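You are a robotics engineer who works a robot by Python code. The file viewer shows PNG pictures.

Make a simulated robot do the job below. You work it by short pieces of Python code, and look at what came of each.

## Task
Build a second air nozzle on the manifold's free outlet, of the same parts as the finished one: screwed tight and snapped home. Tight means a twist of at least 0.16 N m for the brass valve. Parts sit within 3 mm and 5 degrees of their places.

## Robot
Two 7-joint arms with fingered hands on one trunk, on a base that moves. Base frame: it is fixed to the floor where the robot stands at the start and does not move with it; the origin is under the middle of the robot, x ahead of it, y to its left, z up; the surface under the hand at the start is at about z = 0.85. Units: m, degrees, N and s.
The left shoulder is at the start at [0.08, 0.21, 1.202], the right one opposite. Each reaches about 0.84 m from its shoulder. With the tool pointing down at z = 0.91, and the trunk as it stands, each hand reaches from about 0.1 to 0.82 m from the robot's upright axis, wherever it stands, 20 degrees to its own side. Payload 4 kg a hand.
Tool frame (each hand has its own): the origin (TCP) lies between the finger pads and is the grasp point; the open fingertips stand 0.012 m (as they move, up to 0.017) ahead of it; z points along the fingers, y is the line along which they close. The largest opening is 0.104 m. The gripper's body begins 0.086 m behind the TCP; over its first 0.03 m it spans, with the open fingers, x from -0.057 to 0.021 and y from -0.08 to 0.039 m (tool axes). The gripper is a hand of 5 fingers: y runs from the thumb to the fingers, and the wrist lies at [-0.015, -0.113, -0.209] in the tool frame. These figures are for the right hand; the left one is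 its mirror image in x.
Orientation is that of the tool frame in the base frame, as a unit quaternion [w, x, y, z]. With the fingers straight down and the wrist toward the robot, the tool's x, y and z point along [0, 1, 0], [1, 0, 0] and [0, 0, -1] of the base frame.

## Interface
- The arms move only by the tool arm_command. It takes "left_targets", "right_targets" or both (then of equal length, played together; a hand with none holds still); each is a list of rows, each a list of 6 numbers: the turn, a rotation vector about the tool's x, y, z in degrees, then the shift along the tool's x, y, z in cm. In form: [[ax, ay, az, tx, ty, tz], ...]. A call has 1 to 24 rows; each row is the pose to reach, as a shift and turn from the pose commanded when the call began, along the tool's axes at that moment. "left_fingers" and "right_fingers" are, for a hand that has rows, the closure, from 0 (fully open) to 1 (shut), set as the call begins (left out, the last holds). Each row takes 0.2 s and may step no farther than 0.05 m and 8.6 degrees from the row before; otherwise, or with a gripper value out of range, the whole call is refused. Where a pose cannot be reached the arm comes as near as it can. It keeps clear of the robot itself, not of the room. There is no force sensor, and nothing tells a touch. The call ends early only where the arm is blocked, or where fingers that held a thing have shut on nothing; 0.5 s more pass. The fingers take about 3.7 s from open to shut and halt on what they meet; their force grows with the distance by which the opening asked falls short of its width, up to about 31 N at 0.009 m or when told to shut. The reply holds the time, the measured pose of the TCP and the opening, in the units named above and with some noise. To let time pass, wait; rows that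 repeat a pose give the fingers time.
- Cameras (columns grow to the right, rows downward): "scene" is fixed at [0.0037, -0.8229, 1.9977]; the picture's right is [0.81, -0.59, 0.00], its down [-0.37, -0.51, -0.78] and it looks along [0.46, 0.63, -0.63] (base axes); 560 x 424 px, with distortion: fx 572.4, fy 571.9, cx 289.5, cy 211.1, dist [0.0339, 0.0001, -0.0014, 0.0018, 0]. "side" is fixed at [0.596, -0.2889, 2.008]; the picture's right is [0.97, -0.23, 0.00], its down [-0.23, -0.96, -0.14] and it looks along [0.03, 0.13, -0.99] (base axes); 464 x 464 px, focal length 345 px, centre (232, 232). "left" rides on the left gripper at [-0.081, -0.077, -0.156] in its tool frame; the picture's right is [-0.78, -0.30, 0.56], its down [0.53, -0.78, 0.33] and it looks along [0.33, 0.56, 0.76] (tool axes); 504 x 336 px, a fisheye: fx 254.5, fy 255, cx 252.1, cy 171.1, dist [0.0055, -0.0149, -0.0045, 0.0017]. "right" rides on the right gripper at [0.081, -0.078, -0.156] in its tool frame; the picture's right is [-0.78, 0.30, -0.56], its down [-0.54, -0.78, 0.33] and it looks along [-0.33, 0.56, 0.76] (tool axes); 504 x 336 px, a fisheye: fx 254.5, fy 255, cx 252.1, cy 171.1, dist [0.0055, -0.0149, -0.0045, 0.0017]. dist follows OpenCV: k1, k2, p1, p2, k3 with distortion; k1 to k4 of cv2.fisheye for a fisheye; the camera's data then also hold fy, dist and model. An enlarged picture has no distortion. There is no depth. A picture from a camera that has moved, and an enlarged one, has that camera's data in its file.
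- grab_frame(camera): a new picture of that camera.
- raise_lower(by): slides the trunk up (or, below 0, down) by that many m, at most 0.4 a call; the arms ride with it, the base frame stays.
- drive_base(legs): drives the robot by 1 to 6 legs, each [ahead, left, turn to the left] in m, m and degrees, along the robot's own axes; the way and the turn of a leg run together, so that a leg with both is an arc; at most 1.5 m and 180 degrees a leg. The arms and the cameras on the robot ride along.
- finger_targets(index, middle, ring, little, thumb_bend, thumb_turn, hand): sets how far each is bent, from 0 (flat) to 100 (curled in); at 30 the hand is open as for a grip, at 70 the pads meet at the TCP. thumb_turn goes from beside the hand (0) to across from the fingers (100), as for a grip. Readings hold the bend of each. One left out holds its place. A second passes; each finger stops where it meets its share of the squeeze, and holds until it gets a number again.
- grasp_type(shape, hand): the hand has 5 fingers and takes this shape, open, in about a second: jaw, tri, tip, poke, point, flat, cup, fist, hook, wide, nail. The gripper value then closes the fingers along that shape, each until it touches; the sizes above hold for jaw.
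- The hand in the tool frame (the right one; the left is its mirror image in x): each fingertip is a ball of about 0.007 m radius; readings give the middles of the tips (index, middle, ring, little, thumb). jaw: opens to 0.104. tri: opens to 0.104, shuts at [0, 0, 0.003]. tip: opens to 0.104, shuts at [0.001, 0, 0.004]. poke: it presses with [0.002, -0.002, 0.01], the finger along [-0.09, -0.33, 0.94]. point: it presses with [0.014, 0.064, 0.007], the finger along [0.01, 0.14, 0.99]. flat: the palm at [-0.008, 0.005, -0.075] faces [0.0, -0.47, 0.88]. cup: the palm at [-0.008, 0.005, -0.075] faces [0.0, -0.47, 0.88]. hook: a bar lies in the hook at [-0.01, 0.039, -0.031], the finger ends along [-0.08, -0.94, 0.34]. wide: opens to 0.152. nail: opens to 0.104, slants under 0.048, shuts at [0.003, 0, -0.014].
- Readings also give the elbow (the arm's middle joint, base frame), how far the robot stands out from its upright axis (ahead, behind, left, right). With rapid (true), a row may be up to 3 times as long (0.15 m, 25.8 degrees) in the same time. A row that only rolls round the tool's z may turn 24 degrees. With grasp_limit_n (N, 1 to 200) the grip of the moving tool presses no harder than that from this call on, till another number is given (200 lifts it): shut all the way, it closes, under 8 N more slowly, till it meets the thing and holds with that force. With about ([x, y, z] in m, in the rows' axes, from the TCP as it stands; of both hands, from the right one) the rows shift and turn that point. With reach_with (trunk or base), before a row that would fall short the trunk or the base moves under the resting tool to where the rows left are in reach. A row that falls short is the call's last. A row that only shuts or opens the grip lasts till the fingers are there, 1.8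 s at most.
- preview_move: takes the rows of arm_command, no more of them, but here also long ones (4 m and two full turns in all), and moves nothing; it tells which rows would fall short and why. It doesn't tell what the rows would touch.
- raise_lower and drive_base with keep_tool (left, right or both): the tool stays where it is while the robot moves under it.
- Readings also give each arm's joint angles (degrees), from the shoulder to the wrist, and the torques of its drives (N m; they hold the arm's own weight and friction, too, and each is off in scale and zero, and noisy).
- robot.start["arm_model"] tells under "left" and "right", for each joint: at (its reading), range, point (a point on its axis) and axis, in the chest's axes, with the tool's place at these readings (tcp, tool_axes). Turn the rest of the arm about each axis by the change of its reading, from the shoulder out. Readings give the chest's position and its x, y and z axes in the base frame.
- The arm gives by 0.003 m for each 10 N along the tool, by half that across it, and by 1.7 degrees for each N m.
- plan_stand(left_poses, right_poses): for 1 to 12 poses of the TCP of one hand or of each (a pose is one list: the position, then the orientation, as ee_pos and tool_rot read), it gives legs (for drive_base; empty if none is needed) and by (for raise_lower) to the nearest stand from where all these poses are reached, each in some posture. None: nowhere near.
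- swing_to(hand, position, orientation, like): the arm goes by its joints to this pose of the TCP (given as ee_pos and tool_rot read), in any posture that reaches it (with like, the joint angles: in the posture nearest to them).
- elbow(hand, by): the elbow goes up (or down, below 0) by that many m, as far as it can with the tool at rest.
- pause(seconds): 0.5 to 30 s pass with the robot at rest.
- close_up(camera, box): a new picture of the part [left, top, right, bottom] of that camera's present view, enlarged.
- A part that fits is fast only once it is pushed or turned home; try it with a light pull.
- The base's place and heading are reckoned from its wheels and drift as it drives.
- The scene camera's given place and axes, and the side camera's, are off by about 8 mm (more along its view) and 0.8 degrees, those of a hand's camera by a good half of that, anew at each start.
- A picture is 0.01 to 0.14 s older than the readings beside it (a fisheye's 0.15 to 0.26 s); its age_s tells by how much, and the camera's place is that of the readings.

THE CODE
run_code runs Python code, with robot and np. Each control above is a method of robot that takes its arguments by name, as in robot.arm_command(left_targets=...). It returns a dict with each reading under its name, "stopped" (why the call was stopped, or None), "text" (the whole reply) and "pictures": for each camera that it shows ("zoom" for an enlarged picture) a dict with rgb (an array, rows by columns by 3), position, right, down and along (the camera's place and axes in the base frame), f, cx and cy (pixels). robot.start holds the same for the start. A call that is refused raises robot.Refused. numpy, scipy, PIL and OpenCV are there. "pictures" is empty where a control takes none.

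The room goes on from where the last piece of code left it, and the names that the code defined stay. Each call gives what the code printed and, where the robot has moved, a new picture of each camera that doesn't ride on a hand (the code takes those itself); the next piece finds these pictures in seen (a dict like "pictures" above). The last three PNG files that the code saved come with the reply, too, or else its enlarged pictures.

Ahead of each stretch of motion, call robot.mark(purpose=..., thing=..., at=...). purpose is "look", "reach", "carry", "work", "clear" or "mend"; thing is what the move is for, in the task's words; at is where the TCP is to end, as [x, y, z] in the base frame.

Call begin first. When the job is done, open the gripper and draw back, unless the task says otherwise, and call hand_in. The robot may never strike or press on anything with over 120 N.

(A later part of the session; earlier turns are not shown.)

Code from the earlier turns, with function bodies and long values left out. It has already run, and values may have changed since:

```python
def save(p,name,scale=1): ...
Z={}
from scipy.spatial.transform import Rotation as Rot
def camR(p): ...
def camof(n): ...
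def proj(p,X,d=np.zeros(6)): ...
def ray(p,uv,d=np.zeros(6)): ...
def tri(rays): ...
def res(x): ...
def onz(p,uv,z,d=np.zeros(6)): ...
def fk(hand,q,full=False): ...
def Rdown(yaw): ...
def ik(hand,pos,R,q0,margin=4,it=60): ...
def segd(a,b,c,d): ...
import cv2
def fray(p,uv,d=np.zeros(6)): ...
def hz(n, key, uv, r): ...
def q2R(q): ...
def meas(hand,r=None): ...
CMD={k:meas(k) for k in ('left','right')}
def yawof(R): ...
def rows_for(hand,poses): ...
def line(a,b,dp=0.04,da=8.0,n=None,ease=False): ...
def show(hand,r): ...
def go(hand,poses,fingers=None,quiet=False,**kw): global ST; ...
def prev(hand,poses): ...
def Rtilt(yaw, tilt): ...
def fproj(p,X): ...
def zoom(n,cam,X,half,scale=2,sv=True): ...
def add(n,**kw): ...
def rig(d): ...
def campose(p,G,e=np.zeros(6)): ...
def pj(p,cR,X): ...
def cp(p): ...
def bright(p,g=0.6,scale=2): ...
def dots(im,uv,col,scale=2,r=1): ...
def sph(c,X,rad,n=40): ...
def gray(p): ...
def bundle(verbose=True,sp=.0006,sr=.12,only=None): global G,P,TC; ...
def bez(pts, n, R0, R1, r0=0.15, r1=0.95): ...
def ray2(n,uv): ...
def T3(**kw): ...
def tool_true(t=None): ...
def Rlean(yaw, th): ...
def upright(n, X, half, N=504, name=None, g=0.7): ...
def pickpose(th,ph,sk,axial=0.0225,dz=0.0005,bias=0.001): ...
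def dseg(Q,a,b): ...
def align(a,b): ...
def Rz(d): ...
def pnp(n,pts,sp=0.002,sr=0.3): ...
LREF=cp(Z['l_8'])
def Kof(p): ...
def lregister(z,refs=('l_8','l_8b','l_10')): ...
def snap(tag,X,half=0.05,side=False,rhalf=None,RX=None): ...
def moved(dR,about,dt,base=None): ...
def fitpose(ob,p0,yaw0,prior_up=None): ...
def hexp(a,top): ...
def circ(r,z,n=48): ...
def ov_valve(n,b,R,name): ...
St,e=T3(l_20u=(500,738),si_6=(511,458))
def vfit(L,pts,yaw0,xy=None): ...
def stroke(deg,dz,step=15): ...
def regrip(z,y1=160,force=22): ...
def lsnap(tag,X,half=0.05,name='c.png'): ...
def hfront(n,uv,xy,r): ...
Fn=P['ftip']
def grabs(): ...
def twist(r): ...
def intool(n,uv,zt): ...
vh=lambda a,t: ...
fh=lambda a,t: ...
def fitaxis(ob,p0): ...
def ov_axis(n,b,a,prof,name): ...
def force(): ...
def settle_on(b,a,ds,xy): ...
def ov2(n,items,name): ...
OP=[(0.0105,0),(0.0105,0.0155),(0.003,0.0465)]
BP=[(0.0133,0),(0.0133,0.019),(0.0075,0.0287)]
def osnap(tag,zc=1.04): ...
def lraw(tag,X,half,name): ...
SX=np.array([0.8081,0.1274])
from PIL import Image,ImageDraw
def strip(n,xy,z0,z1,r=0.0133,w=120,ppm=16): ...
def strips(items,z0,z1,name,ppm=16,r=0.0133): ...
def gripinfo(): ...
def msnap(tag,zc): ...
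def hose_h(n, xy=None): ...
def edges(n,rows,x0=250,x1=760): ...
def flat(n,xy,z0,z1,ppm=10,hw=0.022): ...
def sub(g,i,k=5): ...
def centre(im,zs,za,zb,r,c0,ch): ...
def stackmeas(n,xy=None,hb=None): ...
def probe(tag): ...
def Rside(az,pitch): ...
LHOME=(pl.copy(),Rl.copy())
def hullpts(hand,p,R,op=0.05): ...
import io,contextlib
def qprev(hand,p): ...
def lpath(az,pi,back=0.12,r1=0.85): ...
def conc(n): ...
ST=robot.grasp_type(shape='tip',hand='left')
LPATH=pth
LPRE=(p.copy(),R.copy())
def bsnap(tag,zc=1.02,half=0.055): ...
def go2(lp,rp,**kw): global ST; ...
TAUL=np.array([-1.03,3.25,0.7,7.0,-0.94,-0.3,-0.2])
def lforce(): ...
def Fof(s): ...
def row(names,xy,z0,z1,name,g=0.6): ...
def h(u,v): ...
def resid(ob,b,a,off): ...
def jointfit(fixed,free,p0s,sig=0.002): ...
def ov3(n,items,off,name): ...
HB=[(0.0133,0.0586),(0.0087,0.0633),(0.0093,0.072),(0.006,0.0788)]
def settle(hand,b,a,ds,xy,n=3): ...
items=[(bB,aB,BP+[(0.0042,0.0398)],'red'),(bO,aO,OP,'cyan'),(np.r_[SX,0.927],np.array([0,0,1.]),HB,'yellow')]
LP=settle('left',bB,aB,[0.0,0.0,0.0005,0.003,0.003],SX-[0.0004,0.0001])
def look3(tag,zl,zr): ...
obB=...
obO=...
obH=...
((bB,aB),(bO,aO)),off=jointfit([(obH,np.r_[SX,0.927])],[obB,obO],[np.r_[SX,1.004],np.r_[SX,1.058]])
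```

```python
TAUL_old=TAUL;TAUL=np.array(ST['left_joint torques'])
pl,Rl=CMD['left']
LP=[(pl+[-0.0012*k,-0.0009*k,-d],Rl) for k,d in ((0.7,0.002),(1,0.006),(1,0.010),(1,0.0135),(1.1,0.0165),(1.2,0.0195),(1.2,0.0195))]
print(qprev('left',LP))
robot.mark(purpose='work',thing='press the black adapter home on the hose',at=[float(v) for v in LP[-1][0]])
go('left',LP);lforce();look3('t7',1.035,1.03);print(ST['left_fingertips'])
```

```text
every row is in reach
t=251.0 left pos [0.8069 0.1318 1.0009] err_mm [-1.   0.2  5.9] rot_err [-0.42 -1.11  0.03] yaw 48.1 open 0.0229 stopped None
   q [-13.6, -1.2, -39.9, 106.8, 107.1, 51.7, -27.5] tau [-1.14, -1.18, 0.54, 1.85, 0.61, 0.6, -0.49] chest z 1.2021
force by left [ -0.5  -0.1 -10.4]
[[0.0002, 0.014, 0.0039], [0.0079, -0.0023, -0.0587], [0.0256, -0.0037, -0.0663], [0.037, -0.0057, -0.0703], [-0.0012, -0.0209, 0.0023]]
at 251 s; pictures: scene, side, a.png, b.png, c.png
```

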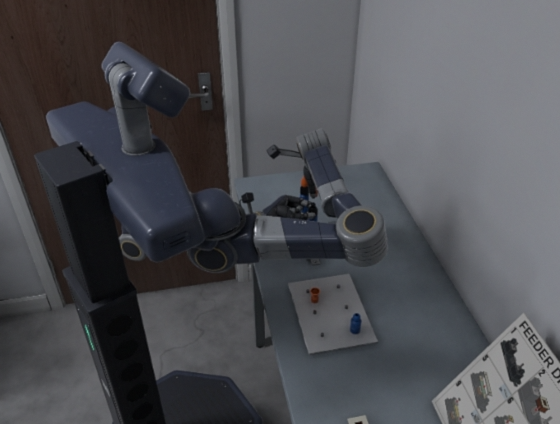

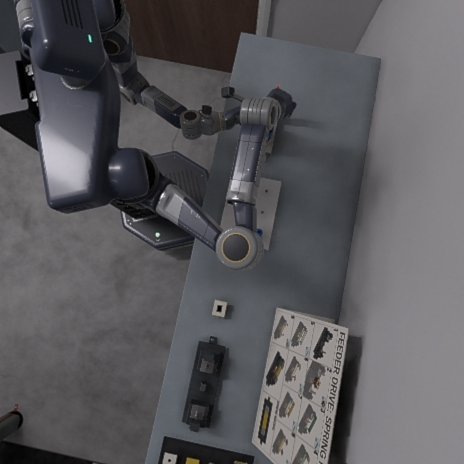

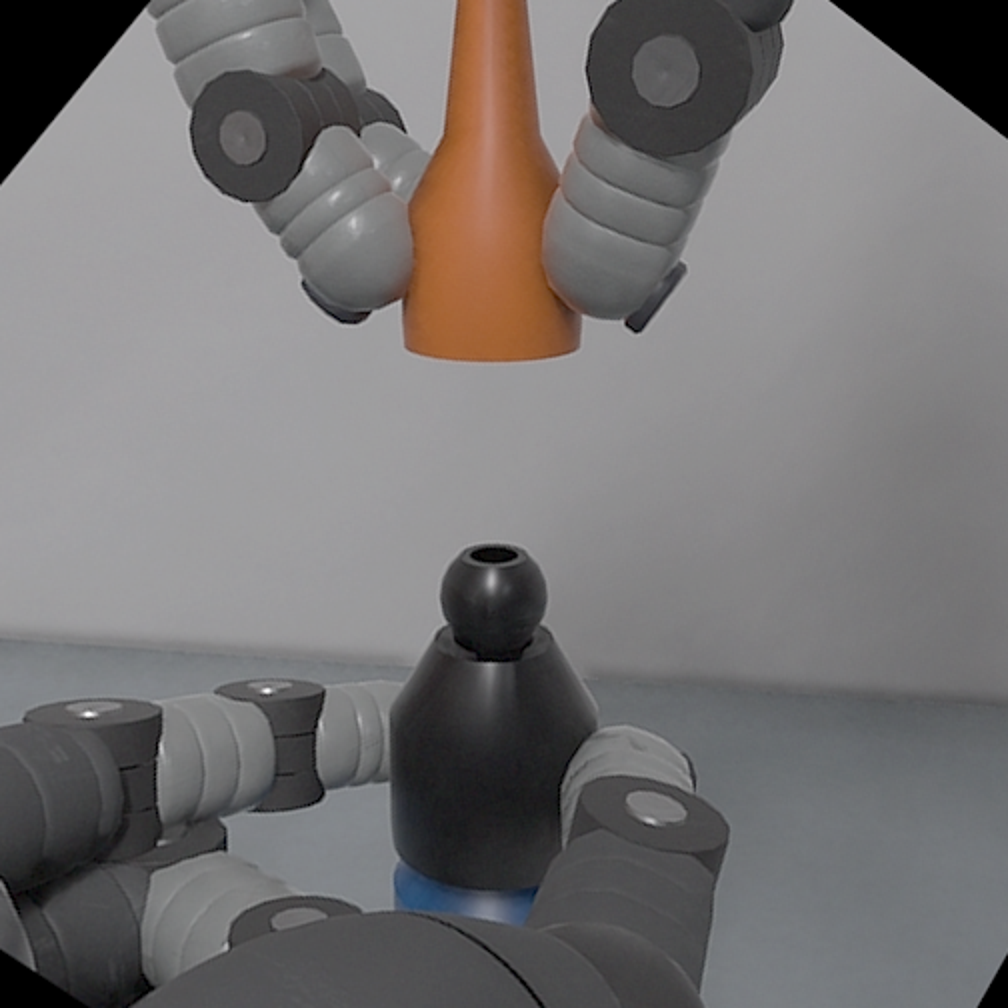

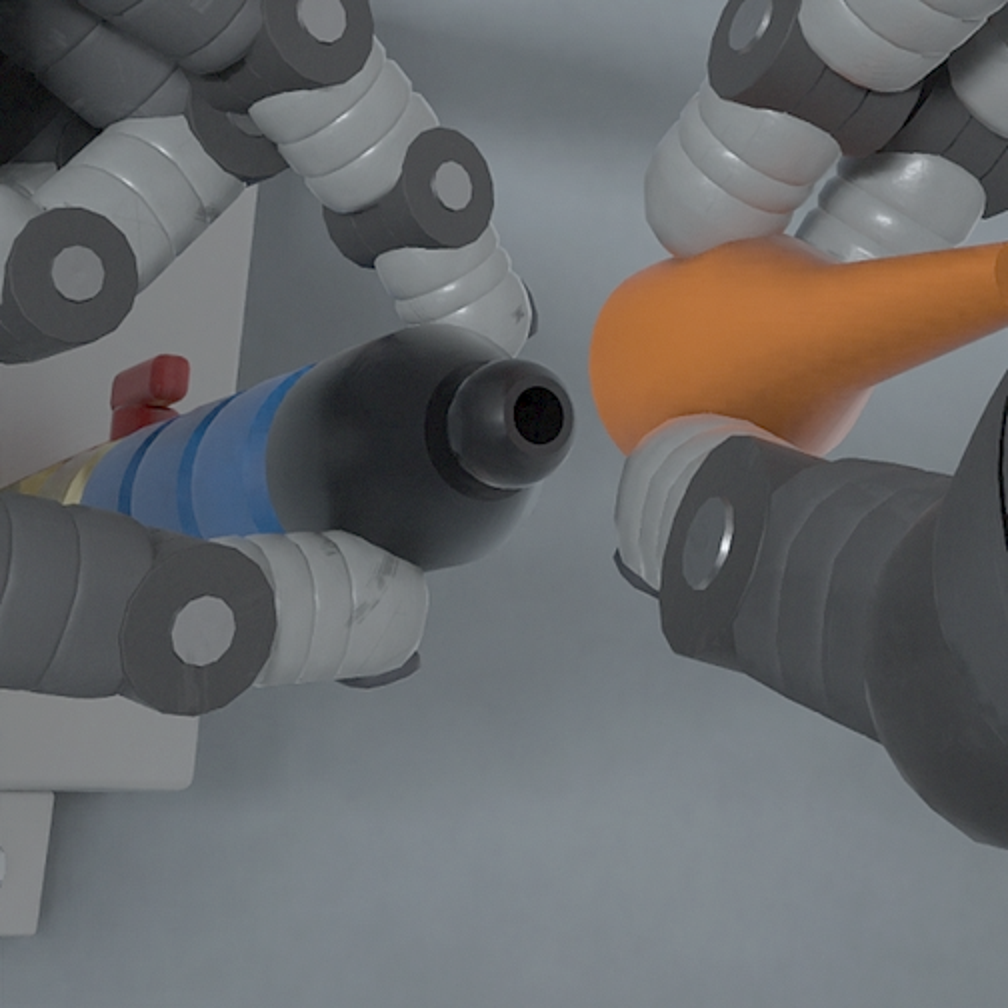

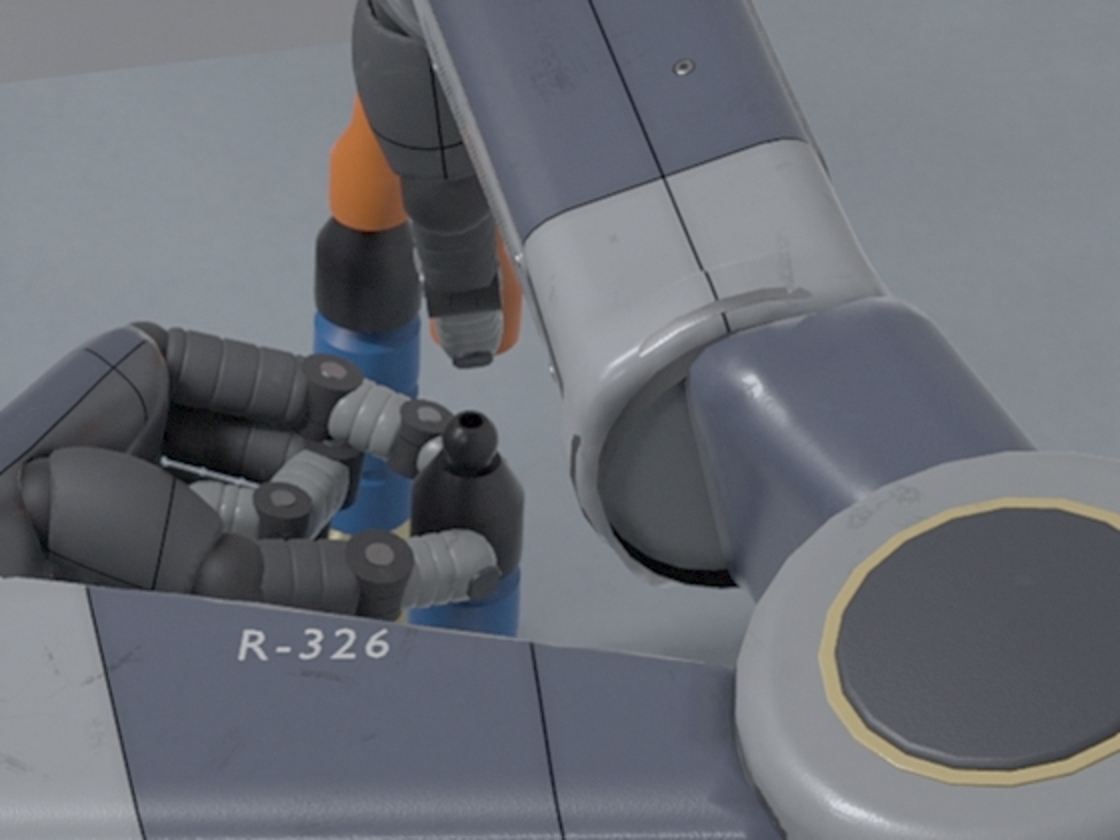

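```python
pl,Rl=CMD['left']
robot.mark(purpose='clear',thing='black adapter',at=[float(v) for v in LHOME[0]])
go('left',[(pl+[0,0,u],Rl) for u in (0.002,0.0045,0.006,0.0065)],fingers=0.55)
lforce();look3('t8',1.035,1.03);print(ST['left_fingertips'])
for p,R in LPATH: print(p.round(4),Rot.from_matrix(R@LHOME[1].T).as_rotvec(degrees=True).round(1))
```

```text
t=252.3 left pos [0.8081 0.132  1.0025] err_mm [0.2 0.4 1. ] rot_err [-0.05 -0.39  0.12] yaw 48.1 open 0.0464 stopped None
   q [-13.8, -0.8, -40.1, 107.4, 108.4, 52.7, -29.0] tau [-1.12, 3.99, 0.59, 7.24, -0.86, -0.2, -0.21] chest z 1.202
force by left [-0.   0.  -0.2]
[[0.0002, 0.0295, 0.0046], [0.0084, -0.0039, -0.0486], [0.0252, -0.0058, -0.0594], [0.0367, -0.0079, -0.066], [-0.0012, -0.032, 0.0033]]
[0.8133 0.3747 0.9851] [-4.9  3.4  3.9]
[0.8077 0.3695 0.9866] [-9.8  6.8  7.8]
[0.8001 0.3613 0.9887] [-14.7  10.2  11.7]
[0.7911 0.3499 0.9914] [-19.6  13.6  15.6]
[0.7813 0.3351 0.9944] [-24.5  16.9  19.5]
[0.7716 0.3173 0.9976] [-29.4  20.3  23.4]
[0.763  0.2971 1.0007] [-34.3  23.7  27.4]
[0.7563 0.2755 1.0034] [-39.2  27.1  31.3]
[0.7522 0.2536 1.0055] [-44.1  30.5  35.2]
[0.7508 0.2324 1.0068] [-48.9  33.9  39.1]
[0.7522 0.213  1.0075] [-53.8  37.3  43. ]
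[0.7557 0.1959 1.0075] [-58.7  40.7  46.9]
[0.7607 0.1818 1.0071] [-63.6  44.1  50.8]
[0.7664 0.1706 1.0064] [-68.5  47.5  54.7]
[0.7719 0.1623 1.0057] [-73.4  50.8  58.6]
[0.7766 0.1564 1.005 ] [-74.9  51.9  59.8]
[0.7801 0.1527 1.0045] [-74.9  51.9  59.8]
[0.7822 0.1507 1.0042] [-74.9  51.9  59.8]
at 252 s; pictures: scene, side, a.png, b.png, c.png
```

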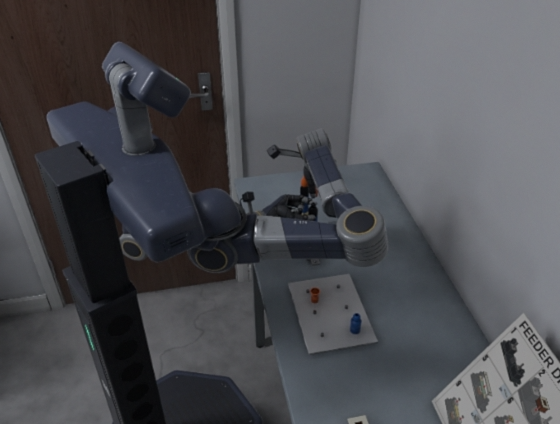

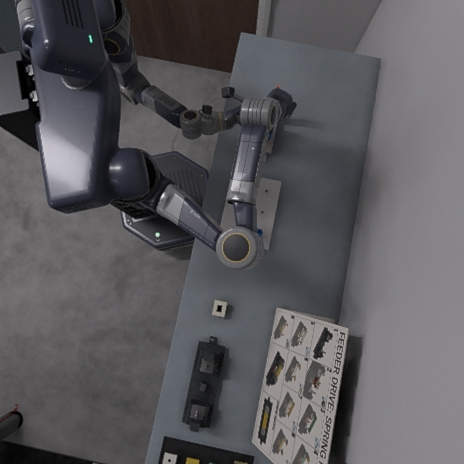

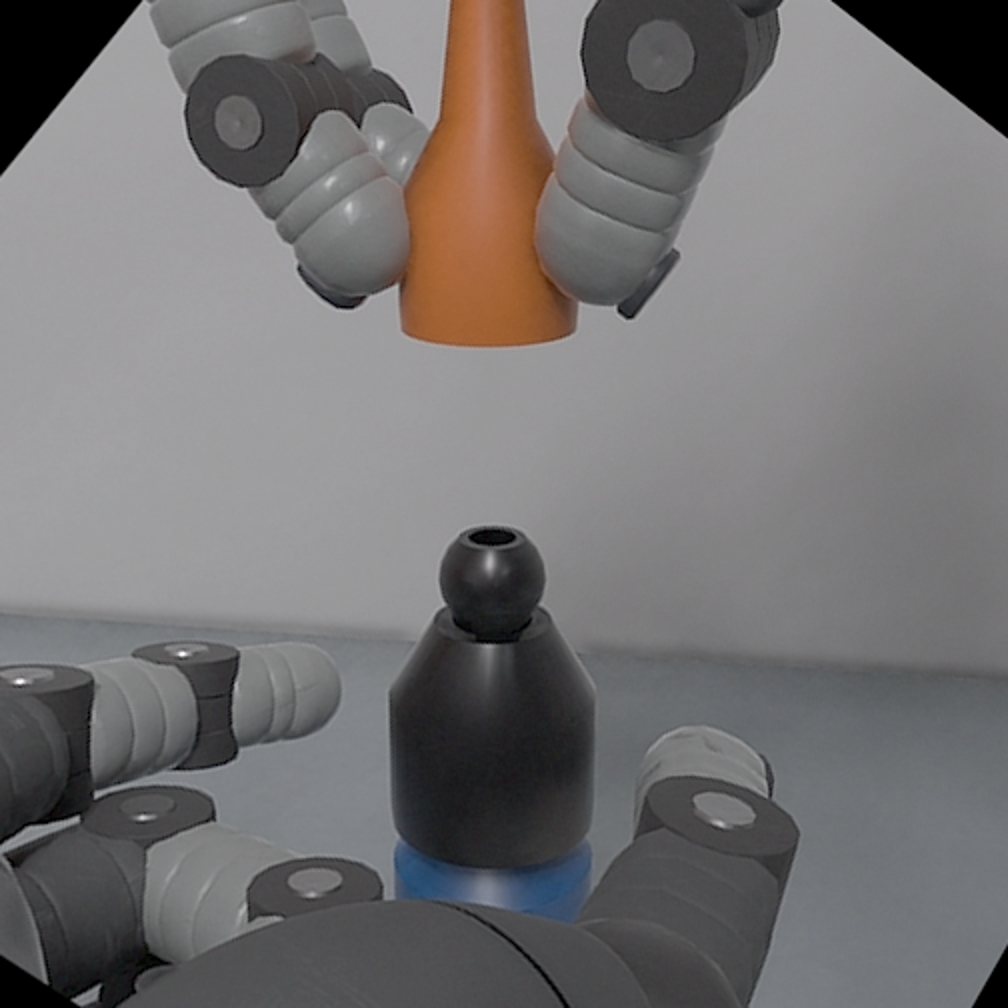

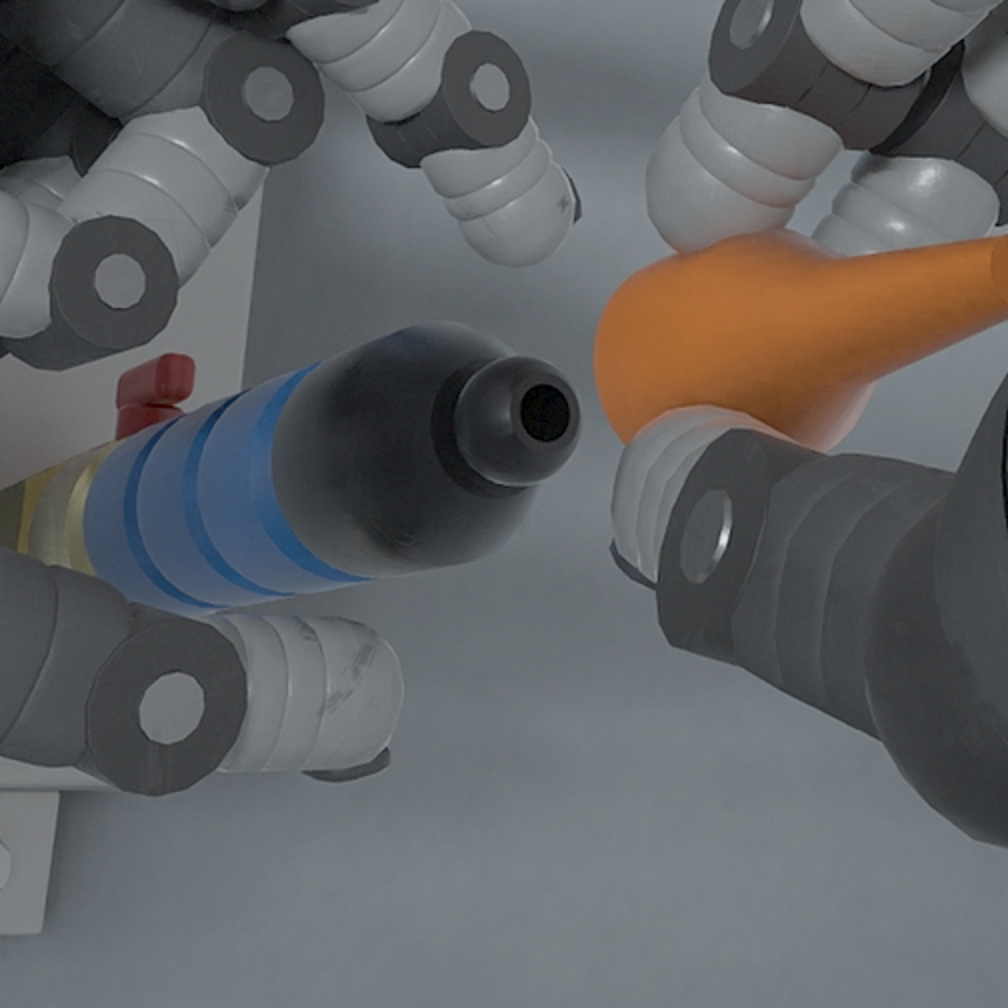

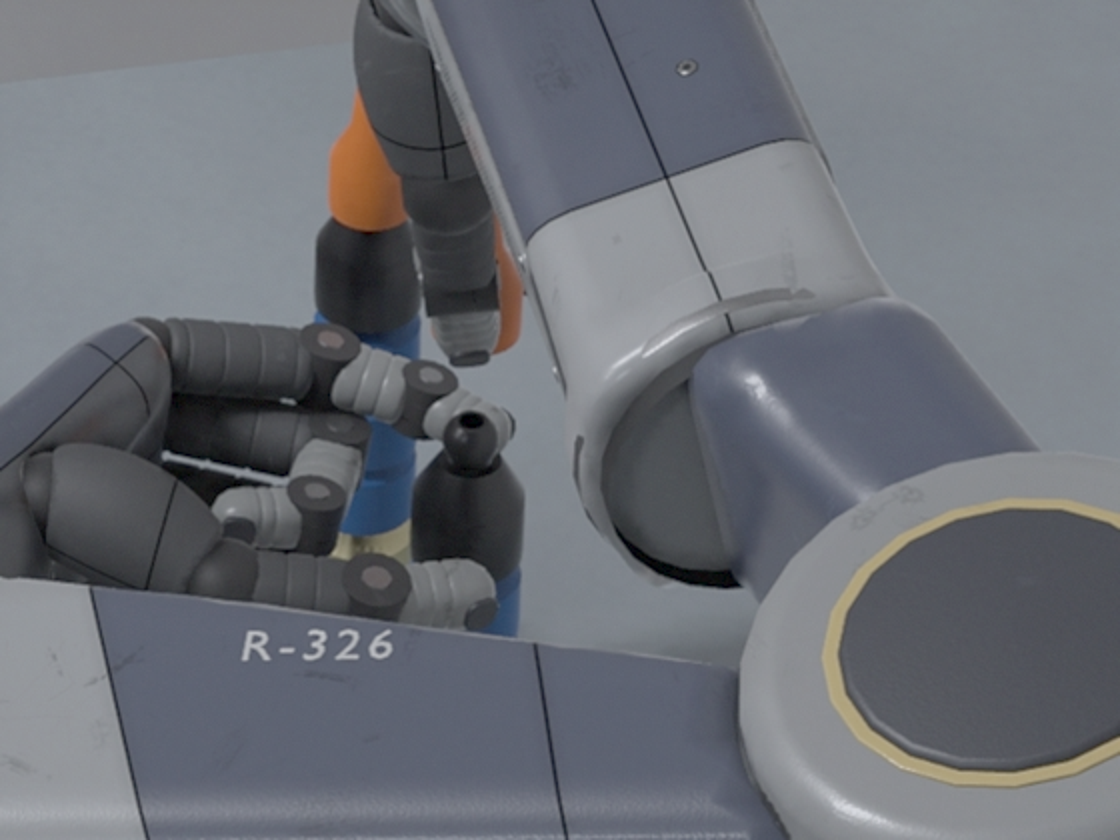

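```python
gripinfo();print(ST['right_fingertips'])
pl,Rl=CMD['left'];pr,Rr=CMD['right']
LP=[(pl+(LPRE[0]-pl)*k,LPRE[1]) for k in (0.15,0.5,0.9)]+LPATH[:16][::-1]+[LHOME,LHOME]
N=len(LP);RP=[(pr-[0,0,0.022*(lambda u:3*u*u-2*u**3)(np.clip((i-8)/(N-10),0,1))],Rr) for i in range(N)]
r=robot.preview_move(left_targets=rows_for('left',LP),right_targets=rows_for('right',RP));print(N,r['text'])
if r['text'].startswith('every row'):
    go2(LP,RP,right_fingers=1.0,grasp_limit_n=13)
    force();gripinfo()
    with contextlib.redirect_stdout(io.StringIO()):
        lraw('u1',np.r_[St[:2],0.987],0.1,'a.png');lraw('u1v',np.r_[St[:2],0.93],0.04,None);lraw('u1t',np.r_[St[:2],1.04],0.052,'b.png')
        z=zoom('r_u1','right',np.r_[SX,1.02],0.05,sv=False);bright(z).save('c.png')
    print(hose_h('l_u1v'),LREF[0],Z['l_u1']['position'])
```

```text
centre [0.2 1.1] d 15.1 [66.0, 66.0, 100.0, 100.0, 65.0, 100.0]
[[0.0093, 0.0131, 0.0029], [-0.0088, 0.0131, 0.0034], [-0.0251, -0.004, -0.066], [-0.0376, -0.0057, -0.0712], [-0.0005, -0.014, 0.0028]]
21 every row is in reach
left fingertips at the last pose, as now bent (base frame): [[0.825, 0.356, 1.003], [0.809, 0.416, 1.017], [0.822, 0.43, 1.022], [0.83, 0.441, 1.026], [0.808, 0.396, 0.961]]
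right fingertips at the last pose, as now bent (base frame): [[0.809, 0.144, 1.046], [0.821, 0.131, 1.046], [0.819, 0.111, 1.116], [0.827, 0.102, 1.122], [0.796, 0.119, 1.046]]
t=257.5 left pos [0.816  0.3773 0.9839] err_mm [-0.8 -0.3 -0.2] rot_err [-0.14 -0.25  0.06] yaw -68.1 open 0.047 stopped None
   q [7.8, 27.4, 32.6, 88.1, 74.6, -112.4, -70.8] tau [-0.65, 9.25, 0.11, 5.78, 1.25, 0.57, -0.06] chest z 1.2022
t=257.5 right pos [0.807  0.1271 1.0498] err_mm [ 1.3 -1.7 -0.1] rot_err [-0.06 -0.14  0.05] yaw 45.1 open 0.0143 stopped None
   q [42.7, 100.2, -84.0, 108.2, 84.8, -59.8, 24.8] tau [-0.91, 9.14, 5.54, -0.68, -0.33, 0.93, -0.08] chest z 1.2022
force by hand [-0.  -0.4  0.1]
centre [-0.2  1.2] d 15.2 [66.0, 66.0, 100.0, 100.0, 65.0, 100.0]
(np.float64(6.87), np.float64(27.95)) [0.6835 0.5016 1.0377] [0.6791 0.4991 1.04  ]
at 257 s; pictures: scene, side, a.png, b.png, c.png
```

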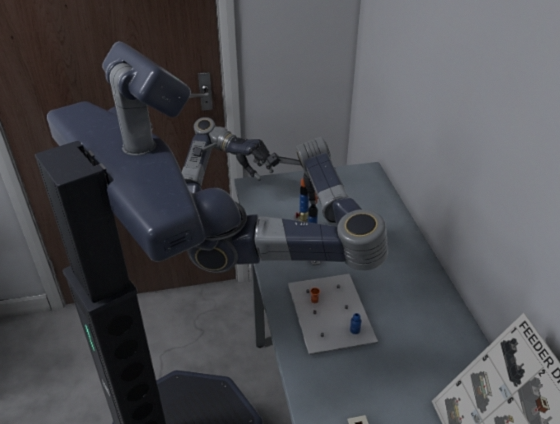

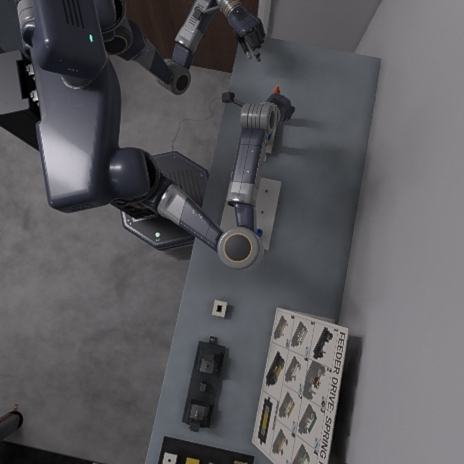

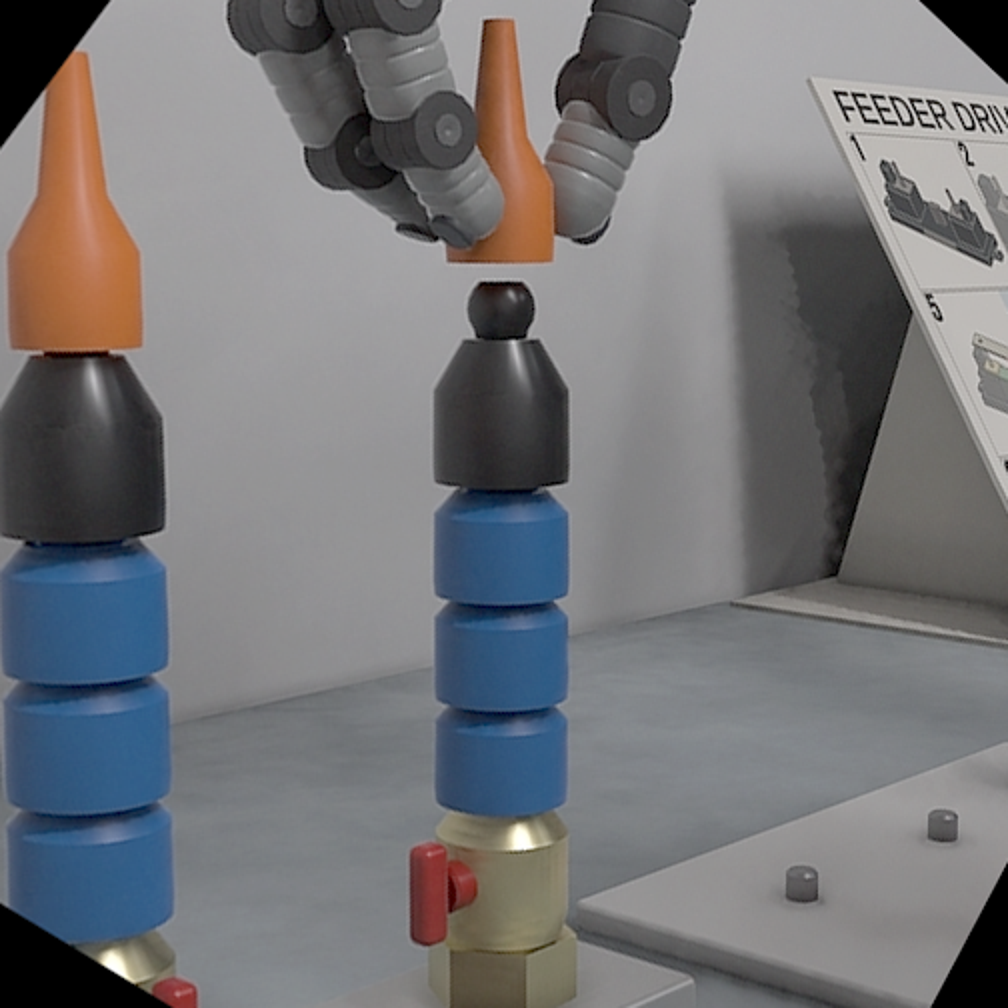

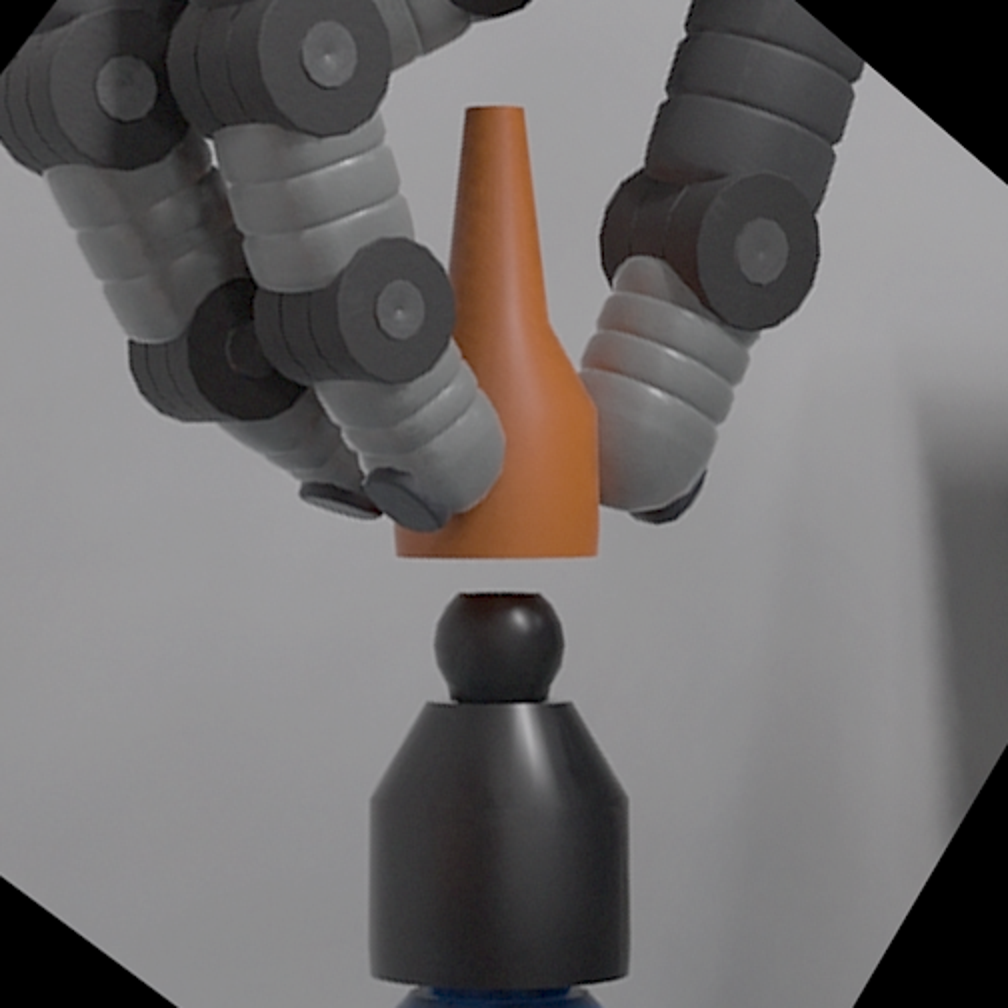

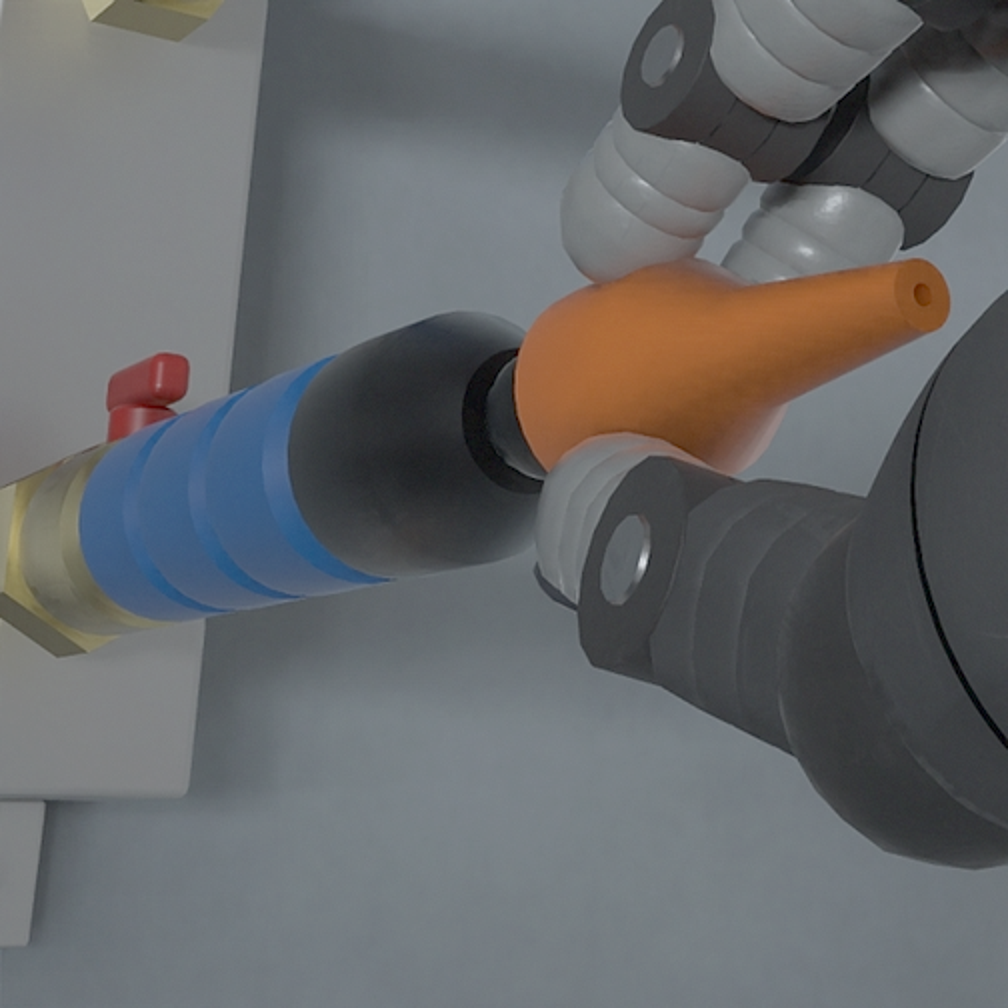

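```python
LREF0=LREF
def shift(a,b):
    a=a.mean(2).astype('float32');b=b.mean(2).astype('float32');m=30
    r=cv2.matchTemplate(b,a[m:-m,m:-m],cv2.TM_CCOEFF_NORMED);j,i=np.unravel_index(r.argmax(),r.shape)
    px=lambda v:0.5*(v[0]-v[2])/(v[0]-2*v[1]+v[2])
    return np.array([i+px(r[j,i-1:i+2])-m,j+px(r[j-1:j+2,i])-m])/10,r.max()
def rereg(tag):
    global LREF
    with contextlib.redirect_stdout(io.StringIO()):
        lraw(tag+'v',np.r_[St[:2],0.93],0.04,None);lraw(tag+'f',np.r_[Fn[:2],1.035],0.04,None)
    pts=[]
    for ref,new,xy,z0,z1 in (('l_q6v','l_'+tag+'v',SX,0.897,0.924),('l_fc','l_'+tag+'f',Fn,1.0,1.072)):
        s,q=shift(flat(ref,xy,z0,z1)[0],flat(new,xy,z0,z1)[0]);print(ref,s.round(2),round(q,3))
        d=xy[:2]-LREF[0][:2];d/=np.linalg.norm(d);rt=np.array([d[1],-d[0],0]);X=np.r_[xy[:2],(z0+z1)/2]
        pts.append((X-LREF[0],X+rt*s[0]/1000-[0,0,s[1]/1000]-LREF[0]))
    A=np.array([p[0]/np.linalg.norm(p[0]) for p in pts]);B=np.array([p[1]/np.linalg.norm(p[1]) for p in pts])
    dR,_=Rot.align_vectors(A,B);print(dR.as_rotvec(degrees=True));LREF=(LREF[0],dR.as_matrix()@LREF[1])
rereg('u1a');rereg('u1b')
with contextlib.redirect_stdout(io.StringIO()):
    lraw('u1',np.r_[St[:2],0.987],0.1,None);lraw('u1v',np.r_[St[:2],0.93],0.04,None);lraw('u1t',np.r_[St[:2],1.04],0.052,'b.png');lraw('u1m',np.r_[St[:2],0.995],0.04,None)
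print(hose_h('l_u1v'),hose_h('l_q6v'),hose_h('l_q3v'))
strips([('l_u1m',SX),('l_q6',SX),('l_n4',SX),('l_fb',Fn)],0.965,1.025,'a.png')
row(['l_u1t','l_o2','l_fc'],SX,0.99,1.09,'c.png')
```

```text
l_q6v [ 0.38 -0.91] 0.973
l_fc [ 0.36 -0.75] 0.997
[0.1044 0.0746 0.065 ]
l_q6v [0.02 0.02] 0.973
l_fc [-0.01 -0.02] 0.997
[ 0.0015 -0.0021 -0.0004]
(np.float64(6.86), np.float64(27.95)) (np.float64(8.0), np.float64(29.0)) (np.float64(8.63), np.float64(29.71))
at 257 s; pictures: b.png, a.png, c.png
```

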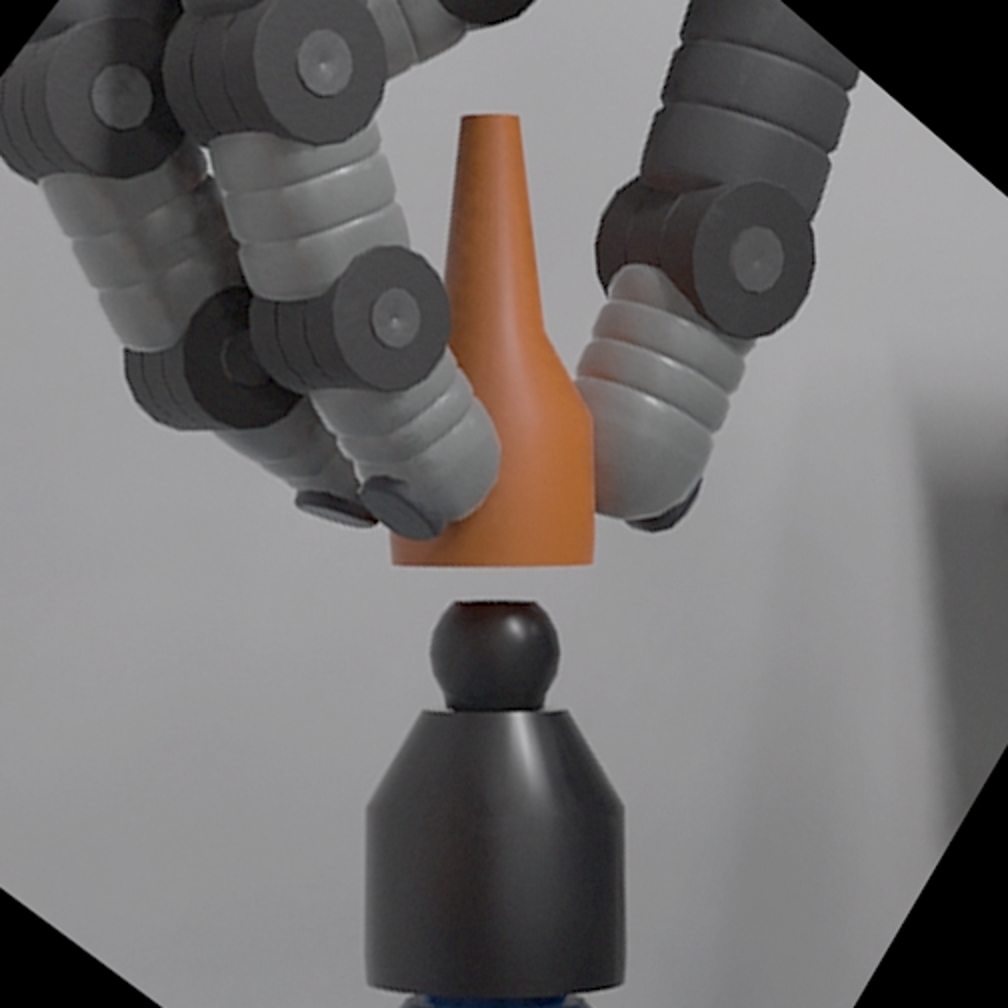

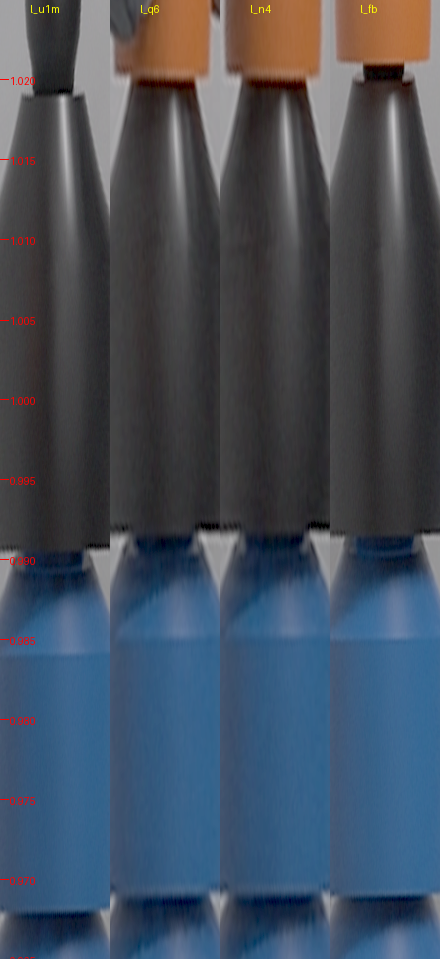

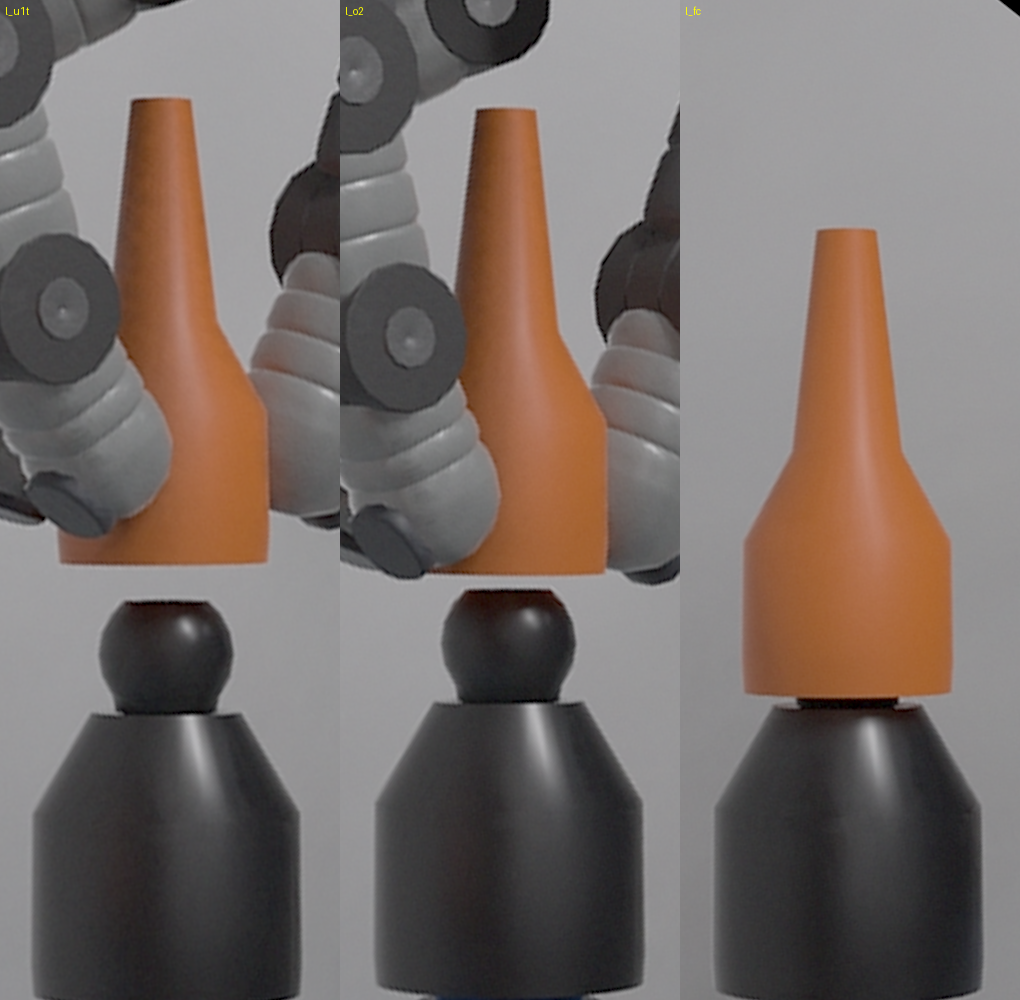

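```python
z=zoom('sc_u1','scene',np.r_[SX,1.02],0.1,sv=False)
print([(n,z['t']) for n,z in Z.items() if n.startswith('sc') and z.get('t',0)>140])
def row2(names,xy,z0,z1,name,g=0.55):
    ims=[]
    for n in names:
        im,zs,us=flat(n,xy,z0,z1)
        im=(255*(np.clip(im,0,255)/255)**g).astype(np.uint8)[:,70:370]
        I=Image.fromarray(im);d=ImageDraw.Draw(I);d.text((5,5),n,fill='yellow')
        for y in range(0,I.height,50): d.line([(130,y),(170,y)],fill='red')
        ims.append(np.array(I))
    Image.fromarray(np.hstack(ims)).save(name)
row2(['sc_s5','sc_t0','sc_t1','sc_t4','sc_t6','sc_u1'],SX,0.94,1.0,'a.png')
row2(['r_q6z','r_s3','r_s4','r_s5','r_t1','r_u1'],SX,0.88,0.99,'b.png')
```

```text
sc_u1 [285, 167, 357, 239] 3336.3 96.5 257.2 [ 0.0037 -0.8229  1.9977]
[('sc_s5', 241.0), ('sc_t0', 242.3), ('sc_t1', 243.7), ('sc_t4', 246.8), ('sc_t5', 248.3), ('sc_t6', 249.5), ('sc_t7', 251.0), ('sc_t8', 252.3), ('sc_u1', 257.5)]
at 257 s; pictures: a.png, b.png
```

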